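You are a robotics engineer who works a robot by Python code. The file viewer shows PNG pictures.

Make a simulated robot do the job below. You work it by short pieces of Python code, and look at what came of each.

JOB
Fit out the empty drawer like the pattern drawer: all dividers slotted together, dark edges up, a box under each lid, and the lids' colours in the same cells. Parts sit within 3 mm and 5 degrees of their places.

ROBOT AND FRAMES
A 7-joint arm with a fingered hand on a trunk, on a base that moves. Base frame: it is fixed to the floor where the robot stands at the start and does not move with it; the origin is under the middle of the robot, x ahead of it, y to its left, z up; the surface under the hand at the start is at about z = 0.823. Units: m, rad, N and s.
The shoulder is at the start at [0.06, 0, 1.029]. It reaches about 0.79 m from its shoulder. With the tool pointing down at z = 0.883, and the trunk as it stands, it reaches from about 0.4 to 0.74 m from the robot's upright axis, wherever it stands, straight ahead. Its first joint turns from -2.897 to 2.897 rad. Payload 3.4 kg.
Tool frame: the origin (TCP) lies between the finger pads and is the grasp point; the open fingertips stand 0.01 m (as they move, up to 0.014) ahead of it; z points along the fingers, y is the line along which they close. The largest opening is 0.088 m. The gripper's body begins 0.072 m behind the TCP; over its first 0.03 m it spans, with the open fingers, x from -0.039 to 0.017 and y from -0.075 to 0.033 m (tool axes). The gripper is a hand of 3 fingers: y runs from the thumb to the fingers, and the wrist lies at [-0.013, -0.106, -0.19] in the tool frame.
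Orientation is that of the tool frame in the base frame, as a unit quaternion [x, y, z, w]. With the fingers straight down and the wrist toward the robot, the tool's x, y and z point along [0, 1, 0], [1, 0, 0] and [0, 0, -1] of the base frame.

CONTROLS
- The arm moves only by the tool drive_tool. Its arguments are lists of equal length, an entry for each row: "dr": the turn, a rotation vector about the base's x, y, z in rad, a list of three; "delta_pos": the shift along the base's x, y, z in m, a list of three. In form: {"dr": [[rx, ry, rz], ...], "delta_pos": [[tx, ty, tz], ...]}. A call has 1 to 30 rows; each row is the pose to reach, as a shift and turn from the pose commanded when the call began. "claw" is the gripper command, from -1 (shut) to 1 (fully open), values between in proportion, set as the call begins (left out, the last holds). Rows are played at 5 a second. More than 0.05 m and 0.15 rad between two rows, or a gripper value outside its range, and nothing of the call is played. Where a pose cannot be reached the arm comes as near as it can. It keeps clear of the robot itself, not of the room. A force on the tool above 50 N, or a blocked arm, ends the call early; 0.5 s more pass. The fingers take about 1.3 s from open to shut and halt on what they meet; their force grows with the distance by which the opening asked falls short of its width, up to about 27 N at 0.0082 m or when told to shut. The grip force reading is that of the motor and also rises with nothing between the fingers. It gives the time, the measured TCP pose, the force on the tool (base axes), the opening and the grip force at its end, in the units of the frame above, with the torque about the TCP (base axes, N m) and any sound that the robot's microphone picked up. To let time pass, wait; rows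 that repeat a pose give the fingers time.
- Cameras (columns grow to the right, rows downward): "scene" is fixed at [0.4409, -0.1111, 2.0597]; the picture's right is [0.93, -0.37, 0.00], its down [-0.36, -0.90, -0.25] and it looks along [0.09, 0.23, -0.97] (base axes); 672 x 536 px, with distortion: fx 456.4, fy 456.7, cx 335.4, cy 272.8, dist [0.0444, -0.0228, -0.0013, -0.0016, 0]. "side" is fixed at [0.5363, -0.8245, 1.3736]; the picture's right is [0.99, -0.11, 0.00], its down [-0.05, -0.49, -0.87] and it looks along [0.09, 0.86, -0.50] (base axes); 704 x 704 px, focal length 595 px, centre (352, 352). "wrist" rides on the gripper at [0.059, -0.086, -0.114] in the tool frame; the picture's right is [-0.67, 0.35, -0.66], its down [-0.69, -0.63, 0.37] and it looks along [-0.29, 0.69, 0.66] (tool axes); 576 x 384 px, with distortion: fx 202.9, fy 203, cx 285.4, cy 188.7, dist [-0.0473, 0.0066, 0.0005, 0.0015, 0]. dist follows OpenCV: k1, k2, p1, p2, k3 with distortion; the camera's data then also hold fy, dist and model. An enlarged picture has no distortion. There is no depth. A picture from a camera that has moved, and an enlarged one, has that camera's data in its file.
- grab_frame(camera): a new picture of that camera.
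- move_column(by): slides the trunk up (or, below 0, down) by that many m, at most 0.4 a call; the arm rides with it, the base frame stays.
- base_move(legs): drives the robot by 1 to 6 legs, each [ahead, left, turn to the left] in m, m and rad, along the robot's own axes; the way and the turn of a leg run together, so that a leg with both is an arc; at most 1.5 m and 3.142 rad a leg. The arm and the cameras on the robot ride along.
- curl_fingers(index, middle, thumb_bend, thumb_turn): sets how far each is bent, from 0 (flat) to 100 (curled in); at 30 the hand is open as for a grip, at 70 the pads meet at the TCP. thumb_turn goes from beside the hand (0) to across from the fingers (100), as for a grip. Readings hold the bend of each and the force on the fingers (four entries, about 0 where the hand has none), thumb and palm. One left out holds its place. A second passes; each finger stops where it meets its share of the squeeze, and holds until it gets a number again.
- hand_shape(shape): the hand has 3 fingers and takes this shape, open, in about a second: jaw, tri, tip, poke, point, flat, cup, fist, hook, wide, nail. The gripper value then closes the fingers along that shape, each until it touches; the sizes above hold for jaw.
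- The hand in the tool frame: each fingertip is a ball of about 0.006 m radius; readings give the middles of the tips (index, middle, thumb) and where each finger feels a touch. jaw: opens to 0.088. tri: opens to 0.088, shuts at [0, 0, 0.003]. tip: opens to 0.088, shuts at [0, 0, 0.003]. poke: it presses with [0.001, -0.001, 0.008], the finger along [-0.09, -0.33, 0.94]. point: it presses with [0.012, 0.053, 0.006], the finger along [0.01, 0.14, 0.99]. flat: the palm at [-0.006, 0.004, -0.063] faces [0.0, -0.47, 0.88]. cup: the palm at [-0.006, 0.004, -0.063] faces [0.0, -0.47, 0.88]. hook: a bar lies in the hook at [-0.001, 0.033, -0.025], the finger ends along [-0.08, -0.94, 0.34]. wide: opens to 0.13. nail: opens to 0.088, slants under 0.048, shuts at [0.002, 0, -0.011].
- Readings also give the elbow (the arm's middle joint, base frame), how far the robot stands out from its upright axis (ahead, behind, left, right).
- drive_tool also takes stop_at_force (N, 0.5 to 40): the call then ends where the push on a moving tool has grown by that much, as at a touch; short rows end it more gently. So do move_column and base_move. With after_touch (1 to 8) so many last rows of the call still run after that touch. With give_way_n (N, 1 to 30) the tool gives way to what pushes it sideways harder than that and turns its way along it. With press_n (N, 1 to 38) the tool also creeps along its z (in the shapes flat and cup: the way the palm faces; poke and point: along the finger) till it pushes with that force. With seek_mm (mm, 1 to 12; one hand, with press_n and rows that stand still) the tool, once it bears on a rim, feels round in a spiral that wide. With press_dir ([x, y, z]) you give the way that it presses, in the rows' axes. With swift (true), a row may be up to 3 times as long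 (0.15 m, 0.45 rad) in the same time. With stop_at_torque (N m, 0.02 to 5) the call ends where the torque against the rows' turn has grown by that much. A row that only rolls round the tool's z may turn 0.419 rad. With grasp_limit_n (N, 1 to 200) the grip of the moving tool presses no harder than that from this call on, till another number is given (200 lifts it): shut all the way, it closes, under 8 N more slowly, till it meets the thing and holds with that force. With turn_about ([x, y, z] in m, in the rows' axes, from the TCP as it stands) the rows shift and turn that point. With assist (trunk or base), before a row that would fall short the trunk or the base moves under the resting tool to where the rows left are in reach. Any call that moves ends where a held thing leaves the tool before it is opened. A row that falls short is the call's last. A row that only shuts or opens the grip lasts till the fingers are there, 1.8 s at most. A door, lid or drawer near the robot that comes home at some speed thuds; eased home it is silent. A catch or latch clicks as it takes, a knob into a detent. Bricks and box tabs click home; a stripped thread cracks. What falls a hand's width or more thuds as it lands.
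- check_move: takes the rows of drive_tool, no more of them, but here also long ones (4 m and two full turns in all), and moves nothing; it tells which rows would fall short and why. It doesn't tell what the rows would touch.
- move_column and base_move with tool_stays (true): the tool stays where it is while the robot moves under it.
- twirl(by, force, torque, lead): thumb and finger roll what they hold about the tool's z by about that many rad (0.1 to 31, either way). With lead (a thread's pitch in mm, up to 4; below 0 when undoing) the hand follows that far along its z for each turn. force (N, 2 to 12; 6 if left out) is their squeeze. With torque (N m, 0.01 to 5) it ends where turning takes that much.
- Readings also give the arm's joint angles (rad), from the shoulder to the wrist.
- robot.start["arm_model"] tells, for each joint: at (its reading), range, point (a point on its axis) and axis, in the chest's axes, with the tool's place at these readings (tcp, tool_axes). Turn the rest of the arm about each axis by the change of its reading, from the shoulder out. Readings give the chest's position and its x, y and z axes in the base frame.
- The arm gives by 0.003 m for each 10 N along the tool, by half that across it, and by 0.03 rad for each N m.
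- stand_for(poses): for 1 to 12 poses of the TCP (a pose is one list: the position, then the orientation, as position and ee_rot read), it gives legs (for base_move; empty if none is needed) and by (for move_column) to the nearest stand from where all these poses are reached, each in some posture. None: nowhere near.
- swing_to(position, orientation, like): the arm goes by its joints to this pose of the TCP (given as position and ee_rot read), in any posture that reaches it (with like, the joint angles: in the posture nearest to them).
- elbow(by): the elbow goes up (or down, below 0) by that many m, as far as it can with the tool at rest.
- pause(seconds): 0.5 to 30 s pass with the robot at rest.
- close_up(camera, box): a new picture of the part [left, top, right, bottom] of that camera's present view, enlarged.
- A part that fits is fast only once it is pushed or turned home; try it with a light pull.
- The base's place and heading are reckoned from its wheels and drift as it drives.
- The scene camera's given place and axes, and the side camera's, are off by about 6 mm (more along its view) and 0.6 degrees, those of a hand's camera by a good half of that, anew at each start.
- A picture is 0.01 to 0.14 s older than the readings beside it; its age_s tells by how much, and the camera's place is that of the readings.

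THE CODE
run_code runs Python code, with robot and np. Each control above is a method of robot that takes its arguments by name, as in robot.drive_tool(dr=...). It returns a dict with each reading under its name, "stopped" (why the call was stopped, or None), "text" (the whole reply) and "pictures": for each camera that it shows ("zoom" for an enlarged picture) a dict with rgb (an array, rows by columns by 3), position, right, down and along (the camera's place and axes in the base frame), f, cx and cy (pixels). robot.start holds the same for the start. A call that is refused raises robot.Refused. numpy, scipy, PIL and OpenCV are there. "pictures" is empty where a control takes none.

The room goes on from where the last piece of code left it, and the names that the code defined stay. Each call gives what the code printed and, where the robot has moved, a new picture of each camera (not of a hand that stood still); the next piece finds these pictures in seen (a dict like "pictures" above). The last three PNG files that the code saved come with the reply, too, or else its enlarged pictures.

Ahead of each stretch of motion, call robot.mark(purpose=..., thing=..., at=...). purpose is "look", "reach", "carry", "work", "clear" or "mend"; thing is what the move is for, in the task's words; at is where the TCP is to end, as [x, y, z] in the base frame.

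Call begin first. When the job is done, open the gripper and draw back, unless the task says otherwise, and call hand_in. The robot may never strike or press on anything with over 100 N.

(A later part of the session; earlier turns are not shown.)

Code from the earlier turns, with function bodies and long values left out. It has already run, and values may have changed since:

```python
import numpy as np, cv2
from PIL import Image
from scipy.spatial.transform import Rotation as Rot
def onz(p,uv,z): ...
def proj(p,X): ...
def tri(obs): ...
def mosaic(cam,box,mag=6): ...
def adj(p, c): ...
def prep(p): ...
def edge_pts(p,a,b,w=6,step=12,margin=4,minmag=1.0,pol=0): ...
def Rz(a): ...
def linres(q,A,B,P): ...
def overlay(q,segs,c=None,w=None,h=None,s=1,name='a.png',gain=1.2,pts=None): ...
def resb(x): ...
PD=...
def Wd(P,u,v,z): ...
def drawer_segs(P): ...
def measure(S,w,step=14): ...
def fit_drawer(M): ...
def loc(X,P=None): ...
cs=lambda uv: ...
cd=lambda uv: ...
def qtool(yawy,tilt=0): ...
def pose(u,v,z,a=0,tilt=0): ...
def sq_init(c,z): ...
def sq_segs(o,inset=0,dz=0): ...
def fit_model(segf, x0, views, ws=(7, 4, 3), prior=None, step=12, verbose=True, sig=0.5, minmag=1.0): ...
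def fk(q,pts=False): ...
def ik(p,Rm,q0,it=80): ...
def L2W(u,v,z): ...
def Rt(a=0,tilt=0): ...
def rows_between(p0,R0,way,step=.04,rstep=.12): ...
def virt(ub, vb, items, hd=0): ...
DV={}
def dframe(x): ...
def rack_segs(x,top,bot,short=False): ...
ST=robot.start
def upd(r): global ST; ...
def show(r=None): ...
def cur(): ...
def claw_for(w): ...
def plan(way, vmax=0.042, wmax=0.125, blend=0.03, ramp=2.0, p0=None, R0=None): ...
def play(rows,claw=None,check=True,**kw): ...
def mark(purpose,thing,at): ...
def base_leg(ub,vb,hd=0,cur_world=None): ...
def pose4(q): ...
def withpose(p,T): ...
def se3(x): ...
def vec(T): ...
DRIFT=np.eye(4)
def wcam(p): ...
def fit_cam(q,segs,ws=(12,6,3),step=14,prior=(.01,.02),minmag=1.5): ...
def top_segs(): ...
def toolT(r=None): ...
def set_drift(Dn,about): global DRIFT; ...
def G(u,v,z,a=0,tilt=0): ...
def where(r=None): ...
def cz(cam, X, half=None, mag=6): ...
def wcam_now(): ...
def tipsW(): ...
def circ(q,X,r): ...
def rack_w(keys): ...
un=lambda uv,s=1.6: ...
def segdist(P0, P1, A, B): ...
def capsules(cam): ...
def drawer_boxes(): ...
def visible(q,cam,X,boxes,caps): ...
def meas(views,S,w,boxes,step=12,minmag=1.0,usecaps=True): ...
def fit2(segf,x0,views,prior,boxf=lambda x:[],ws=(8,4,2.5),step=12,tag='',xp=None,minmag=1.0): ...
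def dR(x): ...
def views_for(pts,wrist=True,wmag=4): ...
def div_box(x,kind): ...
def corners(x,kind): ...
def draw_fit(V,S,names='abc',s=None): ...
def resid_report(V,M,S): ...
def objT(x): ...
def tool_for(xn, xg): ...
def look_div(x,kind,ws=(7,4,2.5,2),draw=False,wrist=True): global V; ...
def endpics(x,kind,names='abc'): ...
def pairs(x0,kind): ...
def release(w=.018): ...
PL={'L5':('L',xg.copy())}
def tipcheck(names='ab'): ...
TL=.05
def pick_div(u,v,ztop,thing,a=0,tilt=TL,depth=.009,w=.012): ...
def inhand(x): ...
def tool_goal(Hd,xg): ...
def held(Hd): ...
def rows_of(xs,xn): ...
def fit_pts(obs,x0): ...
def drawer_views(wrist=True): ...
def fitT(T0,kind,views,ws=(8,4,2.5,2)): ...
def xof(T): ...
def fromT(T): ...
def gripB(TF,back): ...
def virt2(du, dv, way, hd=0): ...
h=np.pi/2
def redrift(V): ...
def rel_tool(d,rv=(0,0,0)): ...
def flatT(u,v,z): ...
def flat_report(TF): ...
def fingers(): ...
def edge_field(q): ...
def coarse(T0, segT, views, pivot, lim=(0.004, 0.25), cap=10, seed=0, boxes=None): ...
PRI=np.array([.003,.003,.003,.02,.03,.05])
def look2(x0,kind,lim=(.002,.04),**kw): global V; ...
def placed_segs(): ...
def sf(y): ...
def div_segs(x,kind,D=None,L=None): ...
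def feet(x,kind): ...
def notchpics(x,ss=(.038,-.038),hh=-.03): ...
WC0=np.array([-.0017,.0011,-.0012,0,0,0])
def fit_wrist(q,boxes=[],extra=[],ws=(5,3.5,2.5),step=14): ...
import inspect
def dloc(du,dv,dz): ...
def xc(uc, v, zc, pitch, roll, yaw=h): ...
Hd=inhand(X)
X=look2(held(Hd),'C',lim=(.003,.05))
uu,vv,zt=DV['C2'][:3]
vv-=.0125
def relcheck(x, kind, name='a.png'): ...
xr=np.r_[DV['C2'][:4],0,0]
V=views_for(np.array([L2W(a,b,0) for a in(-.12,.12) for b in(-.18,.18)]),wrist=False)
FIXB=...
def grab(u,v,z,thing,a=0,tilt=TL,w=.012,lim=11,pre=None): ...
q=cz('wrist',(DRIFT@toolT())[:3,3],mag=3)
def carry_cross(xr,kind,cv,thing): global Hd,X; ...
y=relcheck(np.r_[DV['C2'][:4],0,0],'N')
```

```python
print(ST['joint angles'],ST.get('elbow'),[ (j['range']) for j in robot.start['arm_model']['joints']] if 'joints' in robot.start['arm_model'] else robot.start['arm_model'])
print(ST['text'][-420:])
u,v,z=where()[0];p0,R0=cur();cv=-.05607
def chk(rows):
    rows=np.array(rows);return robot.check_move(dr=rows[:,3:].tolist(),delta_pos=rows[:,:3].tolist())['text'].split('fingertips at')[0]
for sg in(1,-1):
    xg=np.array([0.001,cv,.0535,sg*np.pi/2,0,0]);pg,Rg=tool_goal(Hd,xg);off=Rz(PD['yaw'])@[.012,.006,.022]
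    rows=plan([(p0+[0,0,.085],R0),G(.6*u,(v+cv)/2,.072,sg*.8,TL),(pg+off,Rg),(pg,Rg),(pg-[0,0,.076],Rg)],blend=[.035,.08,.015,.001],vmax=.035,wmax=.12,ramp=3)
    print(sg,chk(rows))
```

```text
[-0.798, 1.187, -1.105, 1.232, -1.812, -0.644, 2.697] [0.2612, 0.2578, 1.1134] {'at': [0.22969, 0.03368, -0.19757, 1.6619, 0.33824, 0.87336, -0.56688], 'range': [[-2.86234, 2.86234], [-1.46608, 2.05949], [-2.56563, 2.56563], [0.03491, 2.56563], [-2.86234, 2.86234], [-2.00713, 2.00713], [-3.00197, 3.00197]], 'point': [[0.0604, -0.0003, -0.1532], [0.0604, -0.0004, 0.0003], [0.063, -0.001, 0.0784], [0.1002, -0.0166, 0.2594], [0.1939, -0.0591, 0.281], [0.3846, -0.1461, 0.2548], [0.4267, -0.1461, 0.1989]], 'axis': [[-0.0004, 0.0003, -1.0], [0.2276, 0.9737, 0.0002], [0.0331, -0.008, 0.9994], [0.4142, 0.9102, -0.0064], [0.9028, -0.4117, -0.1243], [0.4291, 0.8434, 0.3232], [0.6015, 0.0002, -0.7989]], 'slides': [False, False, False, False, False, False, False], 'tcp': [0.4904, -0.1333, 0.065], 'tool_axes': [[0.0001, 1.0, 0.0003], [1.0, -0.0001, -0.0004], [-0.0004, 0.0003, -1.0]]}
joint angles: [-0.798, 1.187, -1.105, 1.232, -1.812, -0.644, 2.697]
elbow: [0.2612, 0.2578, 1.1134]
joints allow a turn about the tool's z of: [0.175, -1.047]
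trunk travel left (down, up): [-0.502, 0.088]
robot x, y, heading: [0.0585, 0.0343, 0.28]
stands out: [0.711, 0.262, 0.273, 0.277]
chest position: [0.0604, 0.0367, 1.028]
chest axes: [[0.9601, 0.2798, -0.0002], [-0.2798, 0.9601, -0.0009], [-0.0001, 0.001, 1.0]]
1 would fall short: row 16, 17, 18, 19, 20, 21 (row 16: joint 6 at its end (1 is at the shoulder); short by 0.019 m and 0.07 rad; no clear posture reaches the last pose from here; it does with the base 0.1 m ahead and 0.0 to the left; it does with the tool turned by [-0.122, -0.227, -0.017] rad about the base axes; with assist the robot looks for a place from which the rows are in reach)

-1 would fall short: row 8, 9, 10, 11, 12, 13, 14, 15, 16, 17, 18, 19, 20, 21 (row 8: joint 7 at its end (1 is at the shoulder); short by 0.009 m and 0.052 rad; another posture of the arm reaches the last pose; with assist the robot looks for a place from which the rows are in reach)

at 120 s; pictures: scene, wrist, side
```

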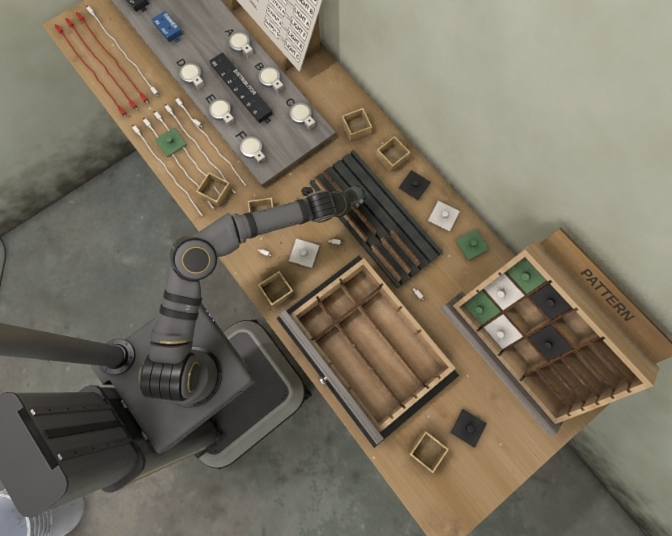

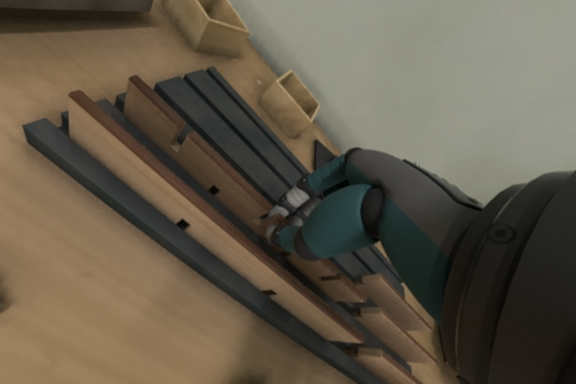

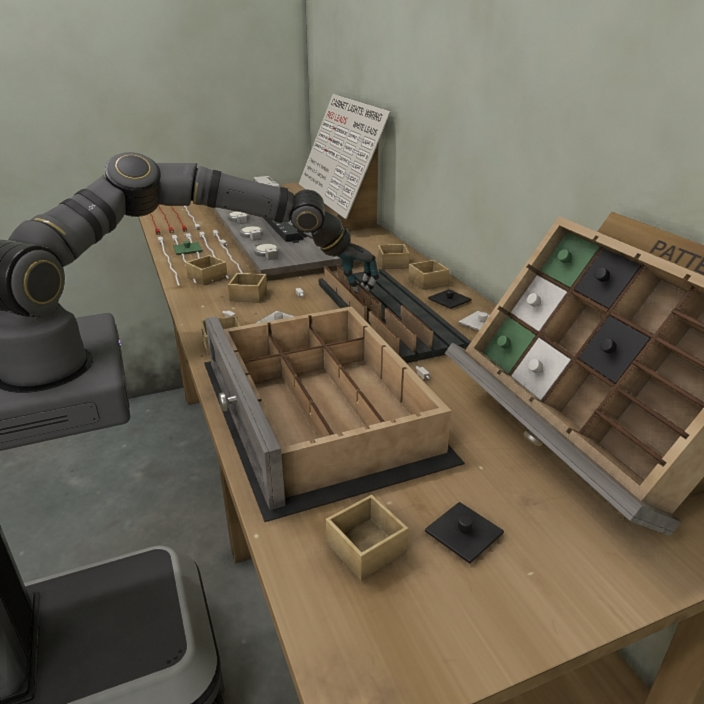

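```python
def chestT():
    T=np.eye(4);T[:3,:3]=np.array(ST['chest axes']).T;T[:3,3]=ST['chest position'];return T
def ikw(p,R,q0):
    Ti=np.linalg.inv(chestT());return ik((Ti@np.r_[p,1])[:3],Ti[:3,:3]@R.as_matrix(),q0)
def fkw(q):
    P,R=fk(q);T=np.eye(4);T[:3,:3]=R;T[:3,3]=P;return chestT()@T
qn=np.array(ST['joint angles']);print(fkw(qn)[:3,3],cur()[0])
pl=p0+[0,0,.13];q1,e=ikw(pl,R0,qn);print(q1,e)
xg=np.array([0.012,cv+.01,.13,-np.pi/2,0,0]);pg,Rg=tool_goal(Hd,xg)
Cn=np.array([[0,s*.115,hh,1] for s in(1,-1) for hh in(0,-.045)]).T
for seed in ([0,.6,0,1.4,0,1,0.5],[-.3,.7,-.5,1.4,1.2,.9,0],[-.2,.9,-.9,1.3,1.5,1.0,.5],[.5,.7,.5,1.4,0,1,1]):
    q2,e=ikw(pg,Rg,seed);print('end',np.round(q2,2),e)
    for t in np.linspace(0,1,9):
        T=DRIFT@fkw(q1+(q2-q1)*t);C=np.array([loc(c[:3]) for c in (T@Hd@Cn).T])
        print('   ',np.round(loc(T[:3,3]),3),'minz',round(C[:,2].min(),3),'maxu',round(C[:,0].max(),3),'tilt',round(np.arccos(-T[2,2]),2))
```

```text
[0.6716 0.337  0.8602] [0.672  0.3364 0.86  ]
[-0.7844  1.0482 -1.275   1.0667 -1.99   -0.9157  2.8732] 5.931808035531652e-07
end [-0.05  0.34 -0.49  1.58 -0.56  1.04  1.41] 8.721169141937063e-06
    [0.203 0.329 0.093] minz 0.056 maxu 0.202 tilt 0.05
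    [0.245 0.288 0.132] minz 0.084 maxu 0.257 tilt 0.32
    [0.27  0.224 0.173] minz 0.121 maxu 0.304 tilt 0.55
    [0.272 0.143 0.205] minz 0.15 maxu 0.334 tilt 0.71
    [0.247 0.058 0.219] minz 0.159 maxu 0.339 tilt 0.78
    [ 0.199 -0.015  0.21 ] minz 0.147 maxu 0.315 tilt 0.73
    [ 0.135 -0.06   0.184] minz 0.122 maxu 0.265 tilt 0.58
    [ 0.065 -0.071  0.151] minz 0.097 maxu 0.199 tilt 0.34
    [-0.003 -0.047  0.122] minz 0.085 maxu 0.127 tilt 0.05
end [-0.57  0.65 -1.3   1.58  0.06  0.95  1.02] 1.9572478417104797e-06
    [0.203 0.329 0.093] minz 0.056 maxu 0.202 tilt 0.05
    [0.245 0.305 0.144] minz 0.102 maxu 0.256 tilt 0.34
    [0.272 0.252 0.201] minz 0.16 maxu 0.3 tilt 0.61
    [0.273 0.174 0.247] minz 0.208 maxu 0.332 tilt 0.81
    [0.246 0.085 0.27 ] minz 0.228 maxu 0.338 tilt 0.9
    [0.193 0.003 0.263] minz 0.215 maxu 0.311 tilt 0.85
    [ 0.125 -0.053  0.227] minz 0.176 maxu 0.257 tilt 0.68
    [ 0.055 -0.071  0.174] minz 0.127 maxu 0.189 tilt 0.4
    [-0.003 -0.047  0.122] minz 0.085 maxu 0.127 tilt 0.05
end [-0.62  0.96 -1.6   1.58  0.53  1.03  0.72] 1.2102023851534419e-07
    [0.203 0.329 0.093] minz 0.056 maxu 0.202 tilt 0.05
    [0.25  0.303 0.141] minz 0.102 maxu 0.262 tilt 0.36
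    [0.278 0.244 0.198] minz 0.164 maxu 0.31 tilt 0.65
    [0.276 0.159 0.246] minz 0.217 maxu 0.343 tilt 0.86
    [0.24  0.064 0.271] minz 0.239 maxu 0.341 tilt 0.96
    [ 0.177 -0.018  0.263] minz 0.225 maxu 0.302 tilt 0.9
    [ 0.103 -0.068  0.225] minz 0.183 maxu 0.236 tilt 0.71
    [ 0.038 -0.077  0.171] minz 0.13 maxu 0.17 tilt 0.41
    [-0.003 -0.047  0.122] minz 0.085 maxu 0.127 tilt 0.05
end [ 0.43  0.3   0.1   1.58 -0.77  1.12  1.52] 1.0613265640959942e-06
    [0.203 0.329 0.093] minz 0.056 maxu 0.202 tilt 0.05
    [0.246 0.272 0.112] minz 0.062 maxu 0.261 tilt 0.3
    [0.271 0.197 0.137] minz 0.079 maxu 0.311 tilt 0.51
    [0.271 0.112 0.157] minz 0.093 maxu 0.339 tilt 0.66
    [0.245 0.03  0.164] minz 0.096 maxu 0.341 tilt 0.7
    [ 0.196 -0.034  0.159] minz 0.089 maxu 0.314 tilt 0.65
    [ 0.133 -0.069  0.145] minz 0.079 maxu 0.264 tilt 0.51
    [ 0.065 -0.072  0.13 ] minz 0.075 maxu 0.199 tilt 0.29
    [-0.003 -0.047  0.122] minz 0.085 maxu 0.127 tilt 0.05
at 120 s; pictures: none, as the robot has not moved
```

```python
for st in([.09,.27,.075],[.05,.2,.075]):
    rows=plan([(p0+[0,0,.085],R0),(G(*st)[0],R0)],blend=[.04],vmax=.035,ramp=2.5);print(len(rows),chk(rows))
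    q1=qn.copy()
    for rw in rows: q1,e=ikw(p0+rw[:3],R0,q1)
    print(np.round(q1,2))
    xg=np.array([0.012,cv+.006,.10,-np.pi/2,0,0]);pg,Rg=tool_goal(Hd,xg)
    for seed in ([0,.6,0,1.4,0,1,0.5],):
        q2,e=ikw(pg,Rg,seed);print('end',np.round(q2,2),e)
        for t in np.linspace(0,1,9):
            T=DRIFT@fkw(q1+(q2-q1)*t);C=np.array([loc(c[:3]) for c in (T@Hd@Cn).T])
            print('   ',np.round(loc(T[:3,3]),3),'minz',round(C[:,2].min(),3),'far corner',np.round(C[C[:,0].argmax()],3),'tilt',round(np.arccos(-T[2,2]),2))
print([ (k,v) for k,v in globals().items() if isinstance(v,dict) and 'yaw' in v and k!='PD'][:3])
```

```text
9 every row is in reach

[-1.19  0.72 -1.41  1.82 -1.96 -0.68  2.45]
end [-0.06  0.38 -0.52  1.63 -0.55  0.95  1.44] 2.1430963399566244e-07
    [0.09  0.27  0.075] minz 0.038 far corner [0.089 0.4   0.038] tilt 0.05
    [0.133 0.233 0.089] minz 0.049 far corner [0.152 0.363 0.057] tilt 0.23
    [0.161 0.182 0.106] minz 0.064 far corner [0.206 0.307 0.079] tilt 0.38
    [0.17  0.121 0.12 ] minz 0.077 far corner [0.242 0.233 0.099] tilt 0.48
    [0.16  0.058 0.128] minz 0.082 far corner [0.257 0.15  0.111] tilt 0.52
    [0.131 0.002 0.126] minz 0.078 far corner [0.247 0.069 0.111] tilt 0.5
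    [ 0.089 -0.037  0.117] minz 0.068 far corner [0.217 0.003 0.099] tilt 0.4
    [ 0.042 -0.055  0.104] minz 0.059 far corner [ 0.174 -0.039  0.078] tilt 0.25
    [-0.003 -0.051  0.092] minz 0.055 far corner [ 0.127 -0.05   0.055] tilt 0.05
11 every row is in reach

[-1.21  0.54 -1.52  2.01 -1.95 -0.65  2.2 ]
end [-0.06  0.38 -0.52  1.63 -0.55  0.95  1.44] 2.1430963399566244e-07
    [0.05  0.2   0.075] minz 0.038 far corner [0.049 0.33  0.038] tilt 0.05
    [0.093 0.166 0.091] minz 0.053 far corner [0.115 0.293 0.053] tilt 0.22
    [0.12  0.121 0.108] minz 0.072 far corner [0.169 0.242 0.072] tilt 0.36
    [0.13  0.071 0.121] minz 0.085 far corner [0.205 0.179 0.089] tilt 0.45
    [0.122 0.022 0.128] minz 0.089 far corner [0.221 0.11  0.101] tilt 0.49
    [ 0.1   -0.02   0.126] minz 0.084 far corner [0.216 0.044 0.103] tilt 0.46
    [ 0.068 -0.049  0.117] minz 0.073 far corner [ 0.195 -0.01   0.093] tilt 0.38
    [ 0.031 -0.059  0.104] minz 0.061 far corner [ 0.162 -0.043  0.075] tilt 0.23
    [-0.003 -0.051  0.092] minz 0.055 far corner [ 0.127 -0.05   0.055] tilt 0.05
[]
at 120 s; pictures: scene, wrist, side
```

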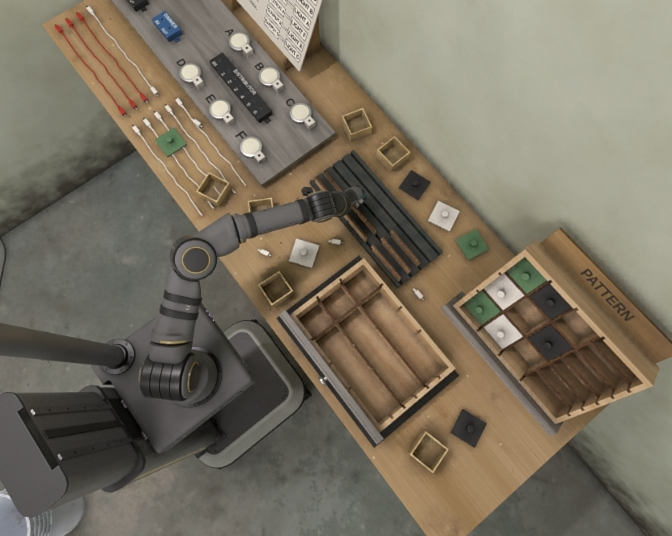

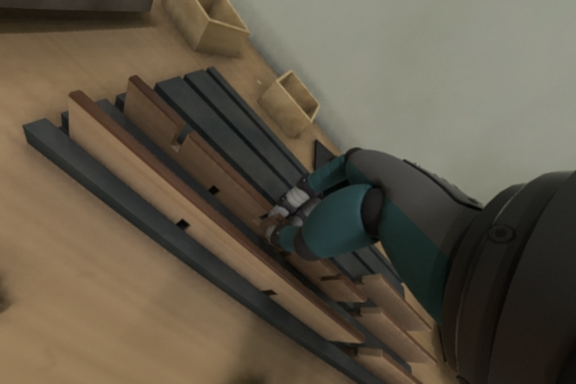

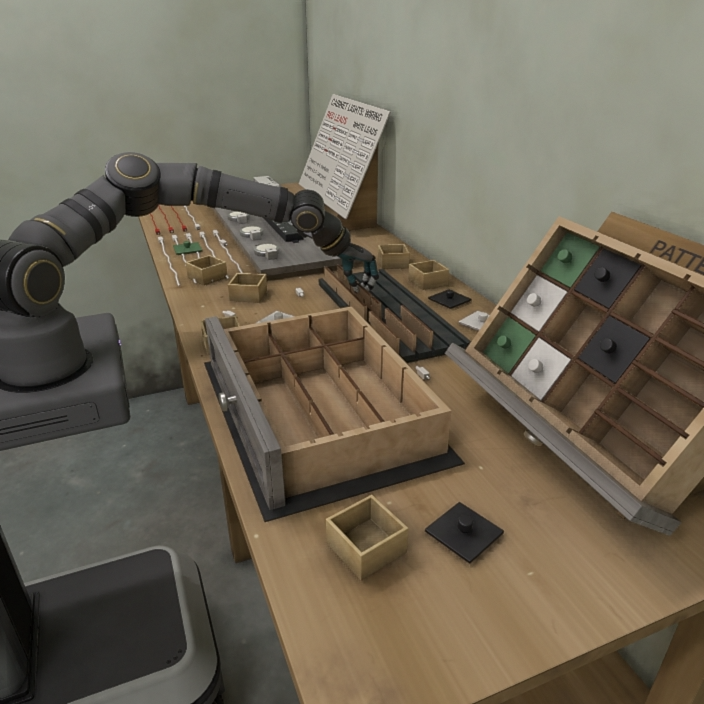

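```python
xg=np.array([0.008,cv+.004,.10,-np.pi/2,0,0]);pg,Rg=tool_goal(Hd,xg)
mark('carry','notched cross divider',pg-[0,0,.121])
rows=plan([(p0+[0,0,.09],R0),(G(.08,.24,.09)[0],R0)],blend=[.04],vmax=.035,ramp=2.5)
r=play(rows);show();fingers()
assert ST['grasp_force']>8 and not r['stopped']
q2,e=ikw(pg,Rg,[0,.6,0,1.4,0,1,0.5])
r=upd(robot.swing_to(position=pg.tolist(),orientation=Rg.as_quat().tolist(),like=q2.tolist()));show();fingers();print(ST['joint angles'],where())
X=look2(held(Hd),'N',lim=(.005,.15));draw_fit(V,fit2.S)
```

```text
t 122.2 stop None pos [0.5771, 0.2181, 0.9877] F [-0.1, 0.5, -0.5] T [-0.02, -0.01, 0.02] open 0.002 grip 10.9
  tips [[0.0048, 0.0071, 0.0027], [-0.0098, 0.0075, 0.0029], [0.0003, -0.006, 0.0024]] touch [[0.0055, 0.0036, 0.0033], [-0.0085, 0.004, 0.0034], [0.0, -0.0015, 0.0023]] forces [6.2, 3.6, 0.0, 0.0, 9.8, 0.1] bend [69.0, 69.0, 70.0, 100.0]
Traceback (most recent call last):
  File "code87", line 7, in <module>
    r=upd(robot.swing_to(position=pg.tolist(),orientation=Rg.as_quat().tolist(),like=q2.tolist()));show();fingers();print(ST['joint angles'],where())
          ~~~~~~~~~~~~~~^^^^^^^^^^^^^^^^^^^^^^^^^^^^^^^^^^^^^^^^^^^^^^^^^^^^^^^^^^^^^^^^^^^^^^^^^
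Refused: it found no way there; nothing moved
at 122 s; pictures: scene, wrist, side
```

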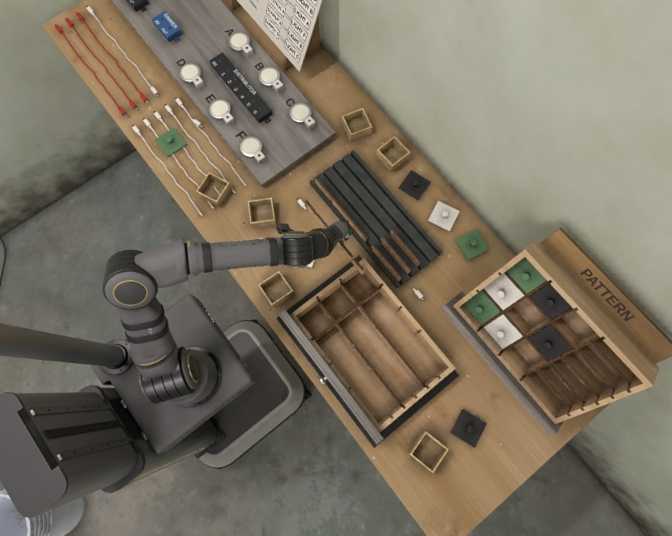

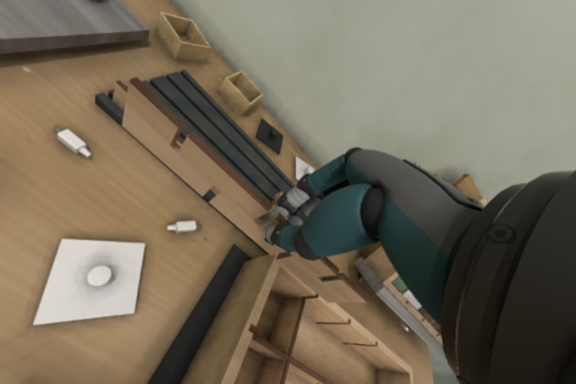

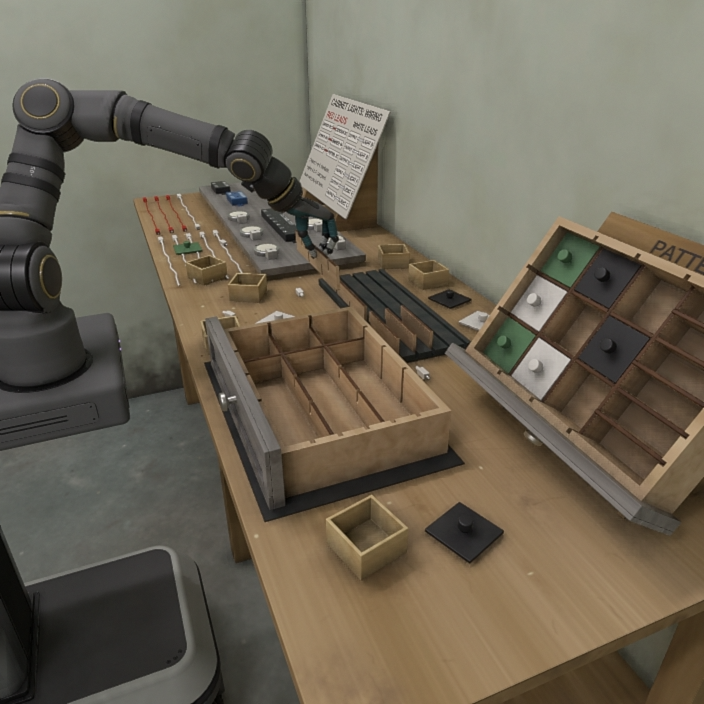

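```python
print(ST['joint angles'],ST['elbow'])
qn=np.array(ST['joint angles']);p0,R0=cur()
xg=np.array([0.008,cv+.004,.085,-np.pi/2,0,0]);pg,Rg=tool_goal(Hd,xg)
def smooth(n): t=np.arange(1,n+1)/n;return t*t*(3-2*t)
cands={}
for name,seed in dict(a=[0,.6,0,1.4,0,1,0.5],b=[-.5,.4,-1,1.6,-.3,1,1.4],c=[.4,.3,.1,1.6,-.8,1.1,1.5]).items():
    q2,e=ikw(pg,Rg,seed);print(name,np.round(q2,2))
    T0=fkw(qn);rows=[]
    for t in smooth(20):
        T=fkw(qn+(q2-qn)*t);rows.append(np.r_[T[:3,3]-p0+(1-t)*(p0-T0[:3,3]),(Rot.from_matrix(T[:3,:3])*R0.inv()).as_rotvec()])
    rows=np.array(rows);d=np.diff(rows,axis=0);print(np.linalg.norm(d[:,:3],axis=1).max(),np.linalg.norm(d[:,3:],axis=1).max(),chk(rows));cands[name]=rows
```

```text
[-1.194, 0.661, -1.482, 1.854, -1.97, -0.719, 2.382] [0.1674, 0.2098, 1.2341]
a [-0.07  0.39 -0.53  1.67 -0.56  0.91  1.47]
0.035473709881371614 0.14604961546484171 every row is in reach

b [-0.37  0.51 -0.95  1.67 -0.28  0.85  1.28]
0.037168775642302525 0.15062193986103606 every row is in reach

c [ 0.43  0.35  0.07  1.67 -0.81  1.01  1.61]
0.0333589302299585 0.1425228006394626 every row is in reach
at 122 s; pictures: scene, wrist, side
```

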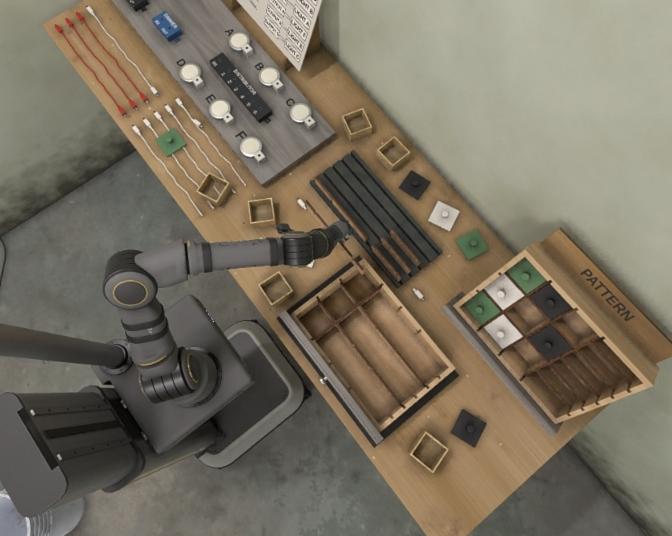

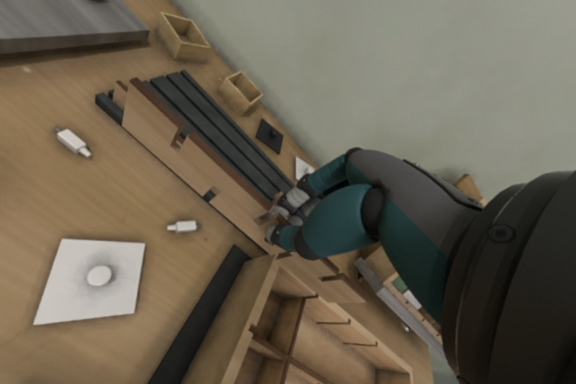

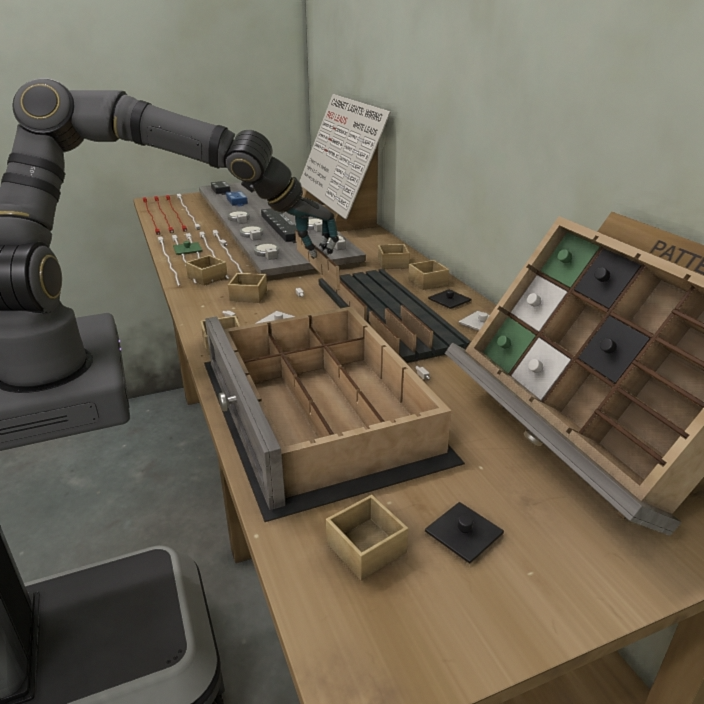

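```python
xg=np.array([0.002,cv+.001,.060,-np.pi/2,0,0]);pg,Rg=tool_goal(Hd,xg)
q2,e=ikw(pg,Rg,[.2,.35,-.2,1.6,-.7,1,1.5]);T0=fkw(qn);rows=[]
for t in smooth(22):
    T=fkw(qn+(q2-qn)*t);dp=T[:3,3]-p0+(1-t)*(p0-T0[:3,3]);st=(pg-p0)*t
    dp=st+(dp-st)*[.6,.6,.8]+[0,0,.05*t**3*(1-t)*4*.5]
    rows.append(np.r_[dp,(Rot.from_matrix(T[:3,:3])*R0.inv()).as_rotvec()])
rows=np.array(rows);print(chk(rows))
for rw in rows[1::2]:
    T=np.eye(4);T[:3,3]=p0+rw[:3];T[:3,:3]=(Rot.from_rotvec(rw[3:])*R0).as_matrix();T=DRIFT@T;C=np.array([loc(c[:3]) for c in (T@Hd@Cn).T])
    print('   ',np.round(loc(T[:3,3]),3),'low',np.round(C[C[:,2].argmin()],3),'far',np.round(C[C[:,0].argmax()],3),'tilt',round(np.arccos(-T[2,2]),2))
mark('carry','notched cross divider',pg-[0,0,.081])
r=play(rows);show();fingers();print(ST['joint angles'],where())
X=look2(held(Hd),'N',lim=(.005,.15));draw_fit(V,fit2.S)
```

```text
every row is in reach

    [0.083 0.235 0.09 ] low [0.081 0.135 0.052] far [0.085 0.365 0.054] tilt 0.08
    [0.092 0.216 0.088] low [0.087 0.117 0.049] far [0.105 0.346 0.054] tilt 0.15
    [0.102 0.185 0.087] low [0.09  0.087 0.046] far [0.133 0.313 0.057] tilt 0.25
    [0.108 0.141 0.088] low [0.083 0.047 0.045] far [0.163 0.262 0.062] tilt 0.35
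    [0.103 0.09  0.089] low [0.061 0.004 0.043] far [0.185 0.196 0.069] tilt 0.42
    [0.087 0.039 0.088] low [ 0.025 -0.033  0.039] far [0.192 0.121 0.071] tilt 0.42
    [ 0.061 -0.003  0.082] low [-0.017 -0.056  0.033] far [0.183 0.052 0.064] tilt 0.37
    [ 0.033 -0.032  0.073] low [-0.057 -0.064  0.026] far [ 0.163 -0.001  0.051] tilt 0.27
    [ 0.009 -0.048  0.063] low [-0.088 -0.062  0.02 ] far [ 0.14  -0.034  0.034] tilt 0.16
    [-0.007 -0.054  0.055] low [-0.107 -0.057  0.016] far [ 0.123 -0.05   0.02 ] tilt 0.08
    [-0.013 -0.056  0.052] low [-0.113 -0.055  0.015] far [ 0.117 -0.055  0.015] tilt 0.05
t 127.0 stop None pos [0.5742, -0.0955, 0.9492] F [0.1, -0.1, -1.3] T [0.02, 0.01, 0.0] open 0.0038 grip 11.3
  tips [[0.005, 0.0057, 0.003], [-0.0104, 0.0075, 0.0028], [-0.001, -0.0071, 0.0021]] touch [[0.0053, 0.0025, 0.0023], [-0.0097, 0.0041, 0.0026], [-0.0014, -0.0026, 0.0019]] forces [5.7, 3.8, 0.0, 0.0, 9.6, 0.0] bend [70.0, 69.0, 69.0, 100.0]
[-0.187, 0.459, -0.703, 1.717, -0.461, 0.812, 1.429] (array([-0.0116, -0.0586,  0.0524]), array([-0.0333, -0.0333, -1.5668]))
  wrist n 168 med 0.14 inl 1.0 corr [-0.2369  0.1421  0.0385 -0.2021 -0.4081  0.3103]
   {'S': (52, 0.65, 0.6), 'D': (202, 0.52, 0.8), 'W': (198, 0.33, 0.95)}
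  pose [    0.13   -57.54    61.08 -1523.3    -21.96    -4.73] 
  feet [[113.6, -52.36, 13.77], [-115.28, -63.24, 18.8]]
at 127 s; pictures: scene, wrist, side, a.png, b.png, c.png
```

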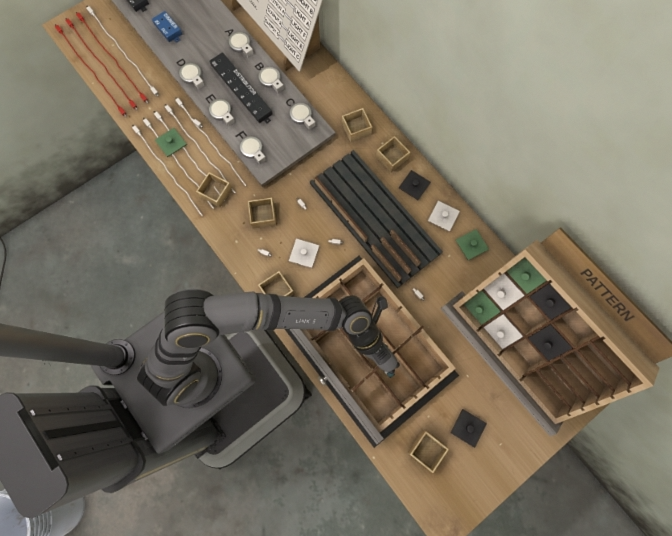

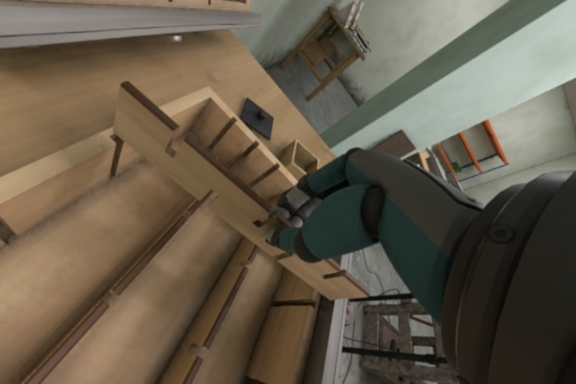

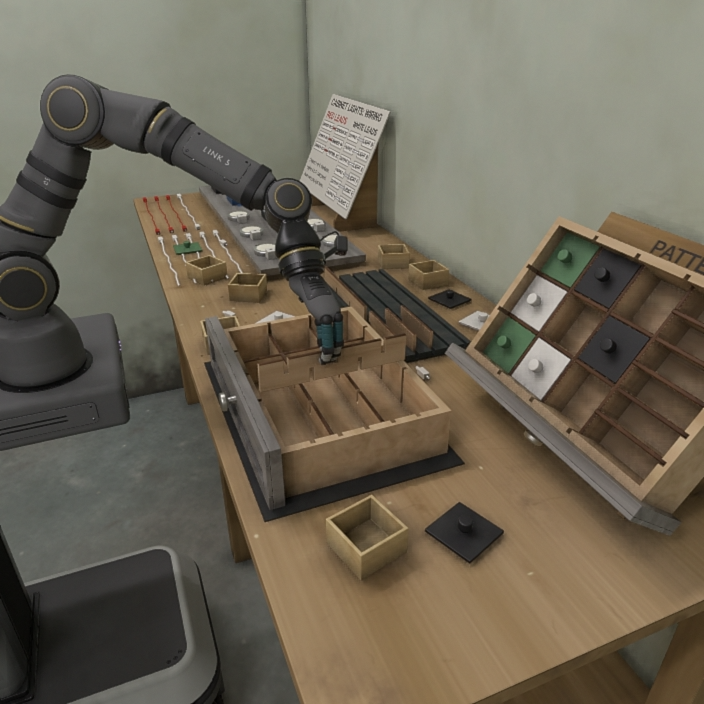

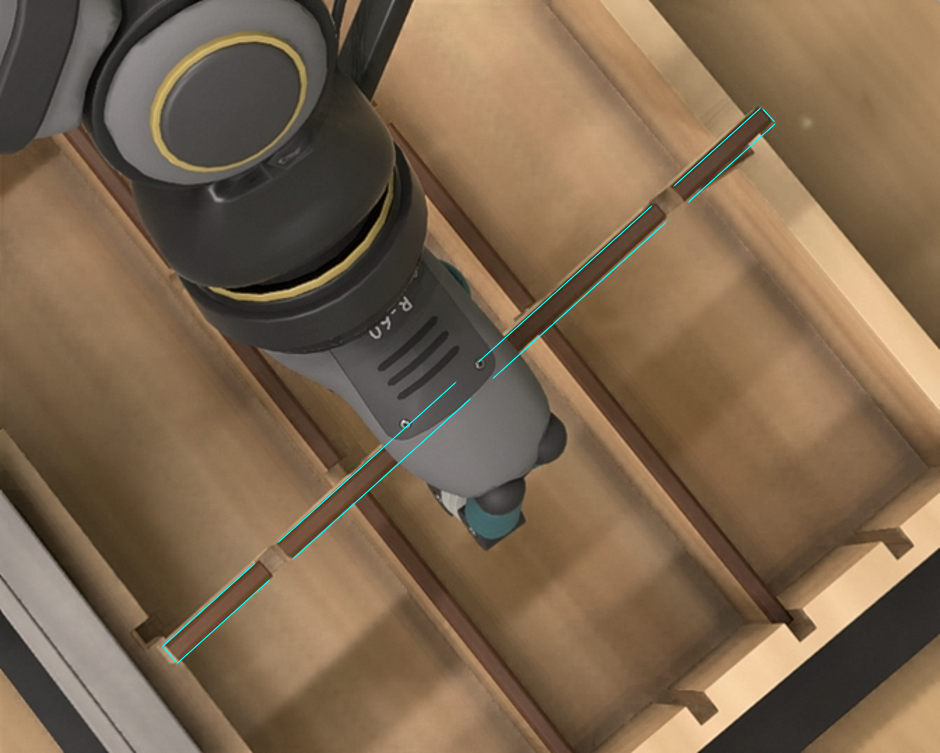

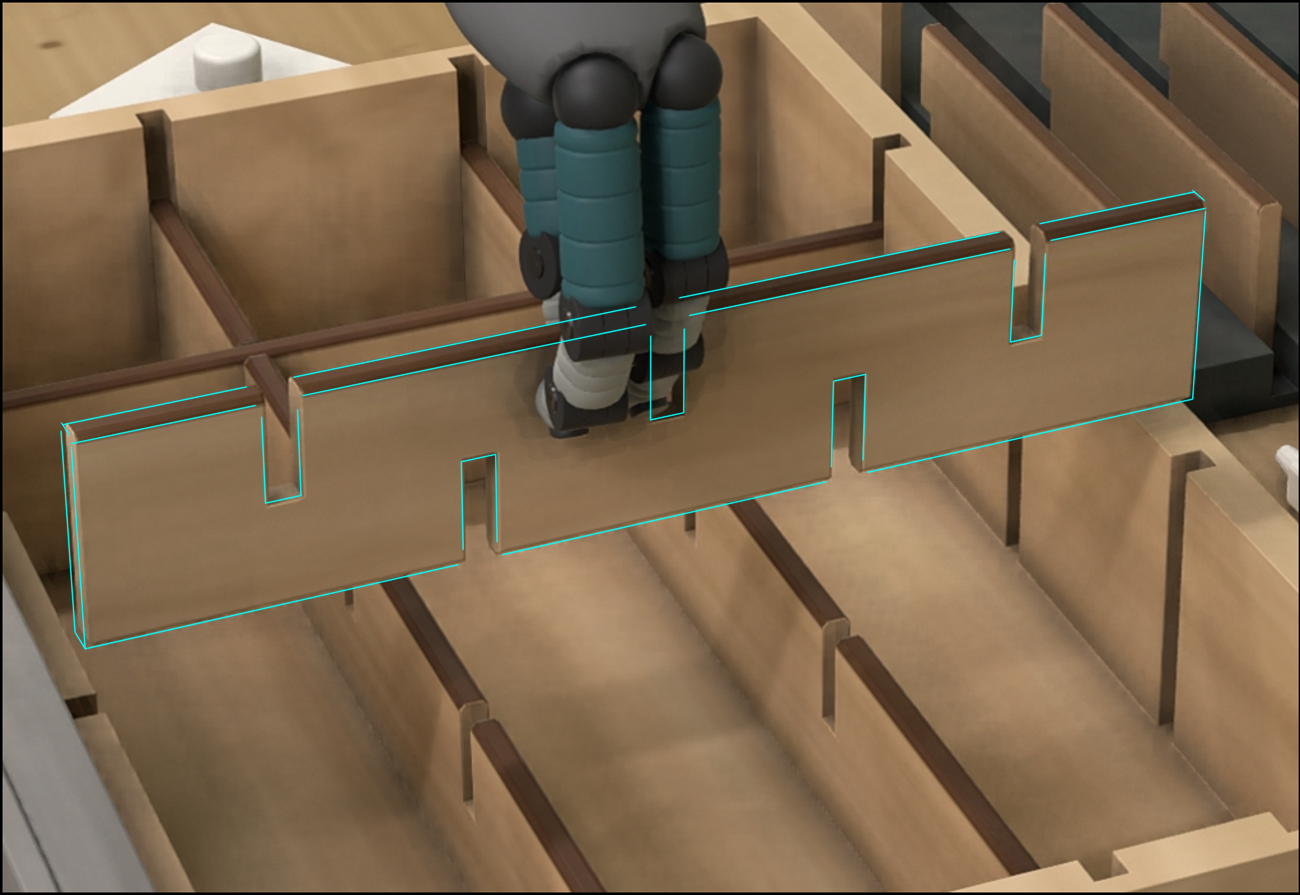

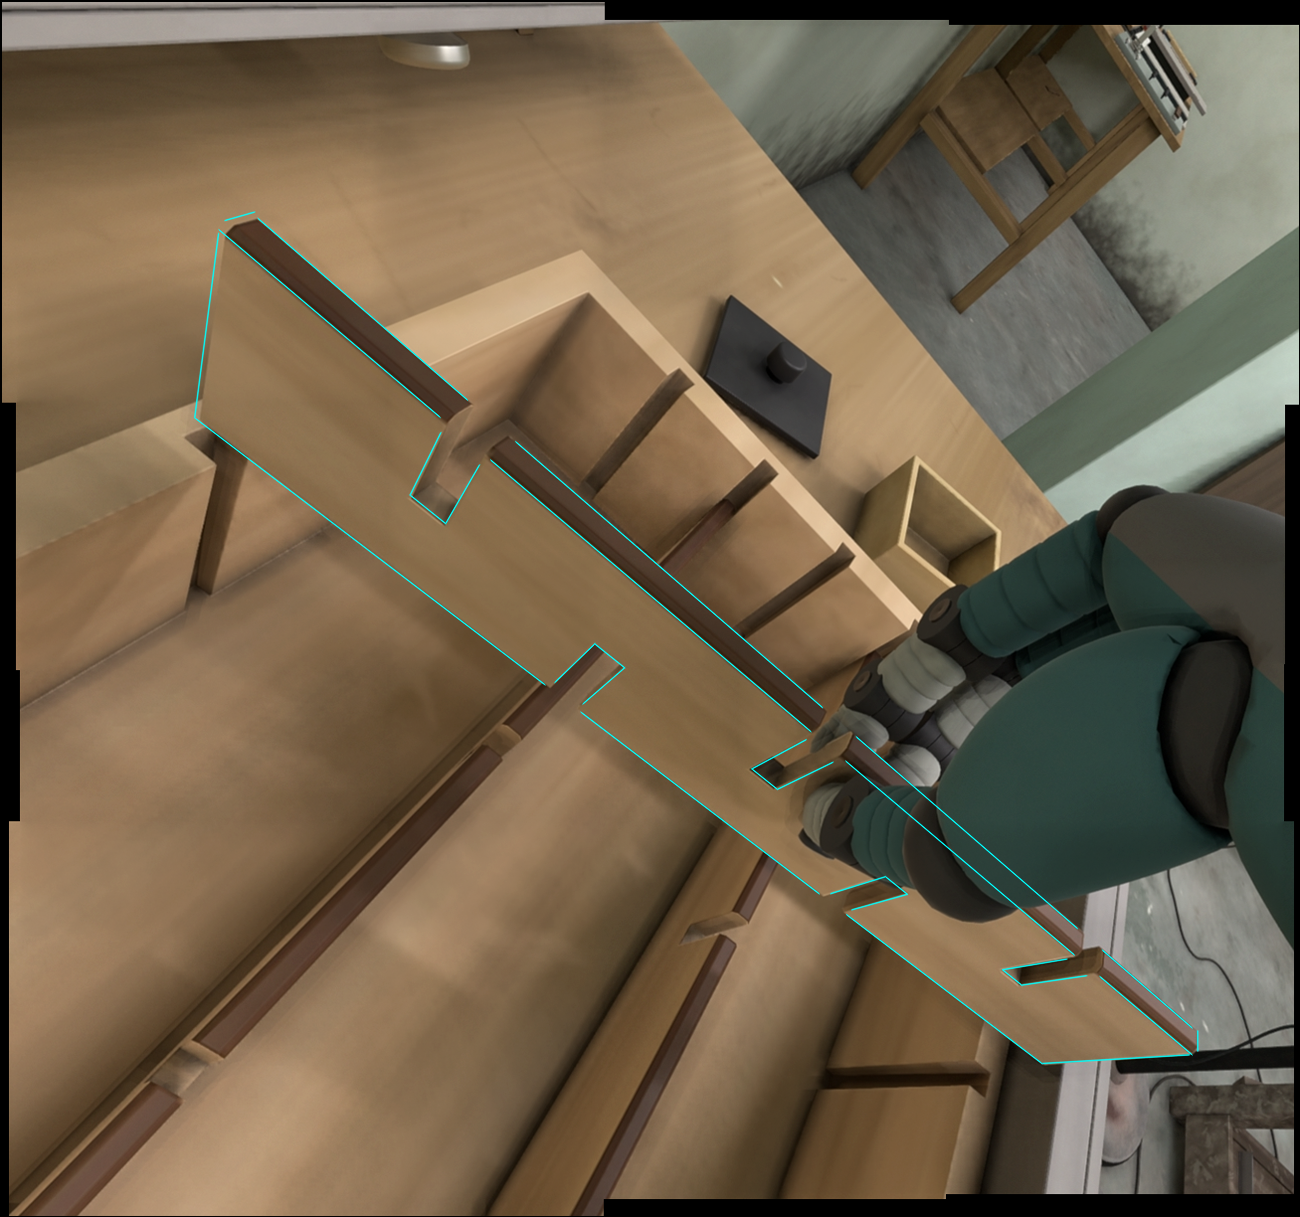

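```python
def goto(xg,n=4,**kw):
    # held thing from its measured pose X to xg
    global Hd
    Hd=inhand(X);xg=np.array(xg,float)
    ts=smooth(n) if n>2 else np.arange(1,n+1)/n
    r=play(rows_of([X+(xg-X)*t for t in ts],X),**kw);show();return r
X=look2(X,'N')
goto([0,cv,.0472,-h,0,0],n=4)
X=look2(held(Hd),'N');endpics(X,'N')
```

```text
wrist n 173 med 0.14 inl 0.99 corr [-0.2659 -0.1537  0.181   0.9517 -0.6719  0.1762]
   {'S': (50, 0.6, 0.6), 'D': (204, 0.5, 0.79), 'W': (200, 0.3, 0.94)}
  pose [    0.11   -57.55    61.06 -1523.31   -21.94    -4.67] 
  feet [[113.58, -52.37, 13.75], [-115.31, -63.24, 18.78]]
t 128.2 stop None pos [0.5715, -0.0924, 0.9349] F [-0.2, -0.3, -0.9] T [0.0, 0.01, -0.01] open 0.0033 grip 11.1
  wrist n 186 med 0.19 inl 0.98 corr [-0.3277 -0.1151  0.1145  0.8493 -1.2141  0.3666]
   {'S': (59, 0.48, 0.81), 'D': (204, 0.47, 0.92), 'W': (217, 0.19, 0.94)}
  pose [   -0.52   -56.29    47.15 -1600.35   -16.77     1.57] 
  feet [[113.26, -59.59, 0.43], [-115.8, -52.81, 4.28]]
at 128 s; pictures: scene, wrist, side, a.png
```

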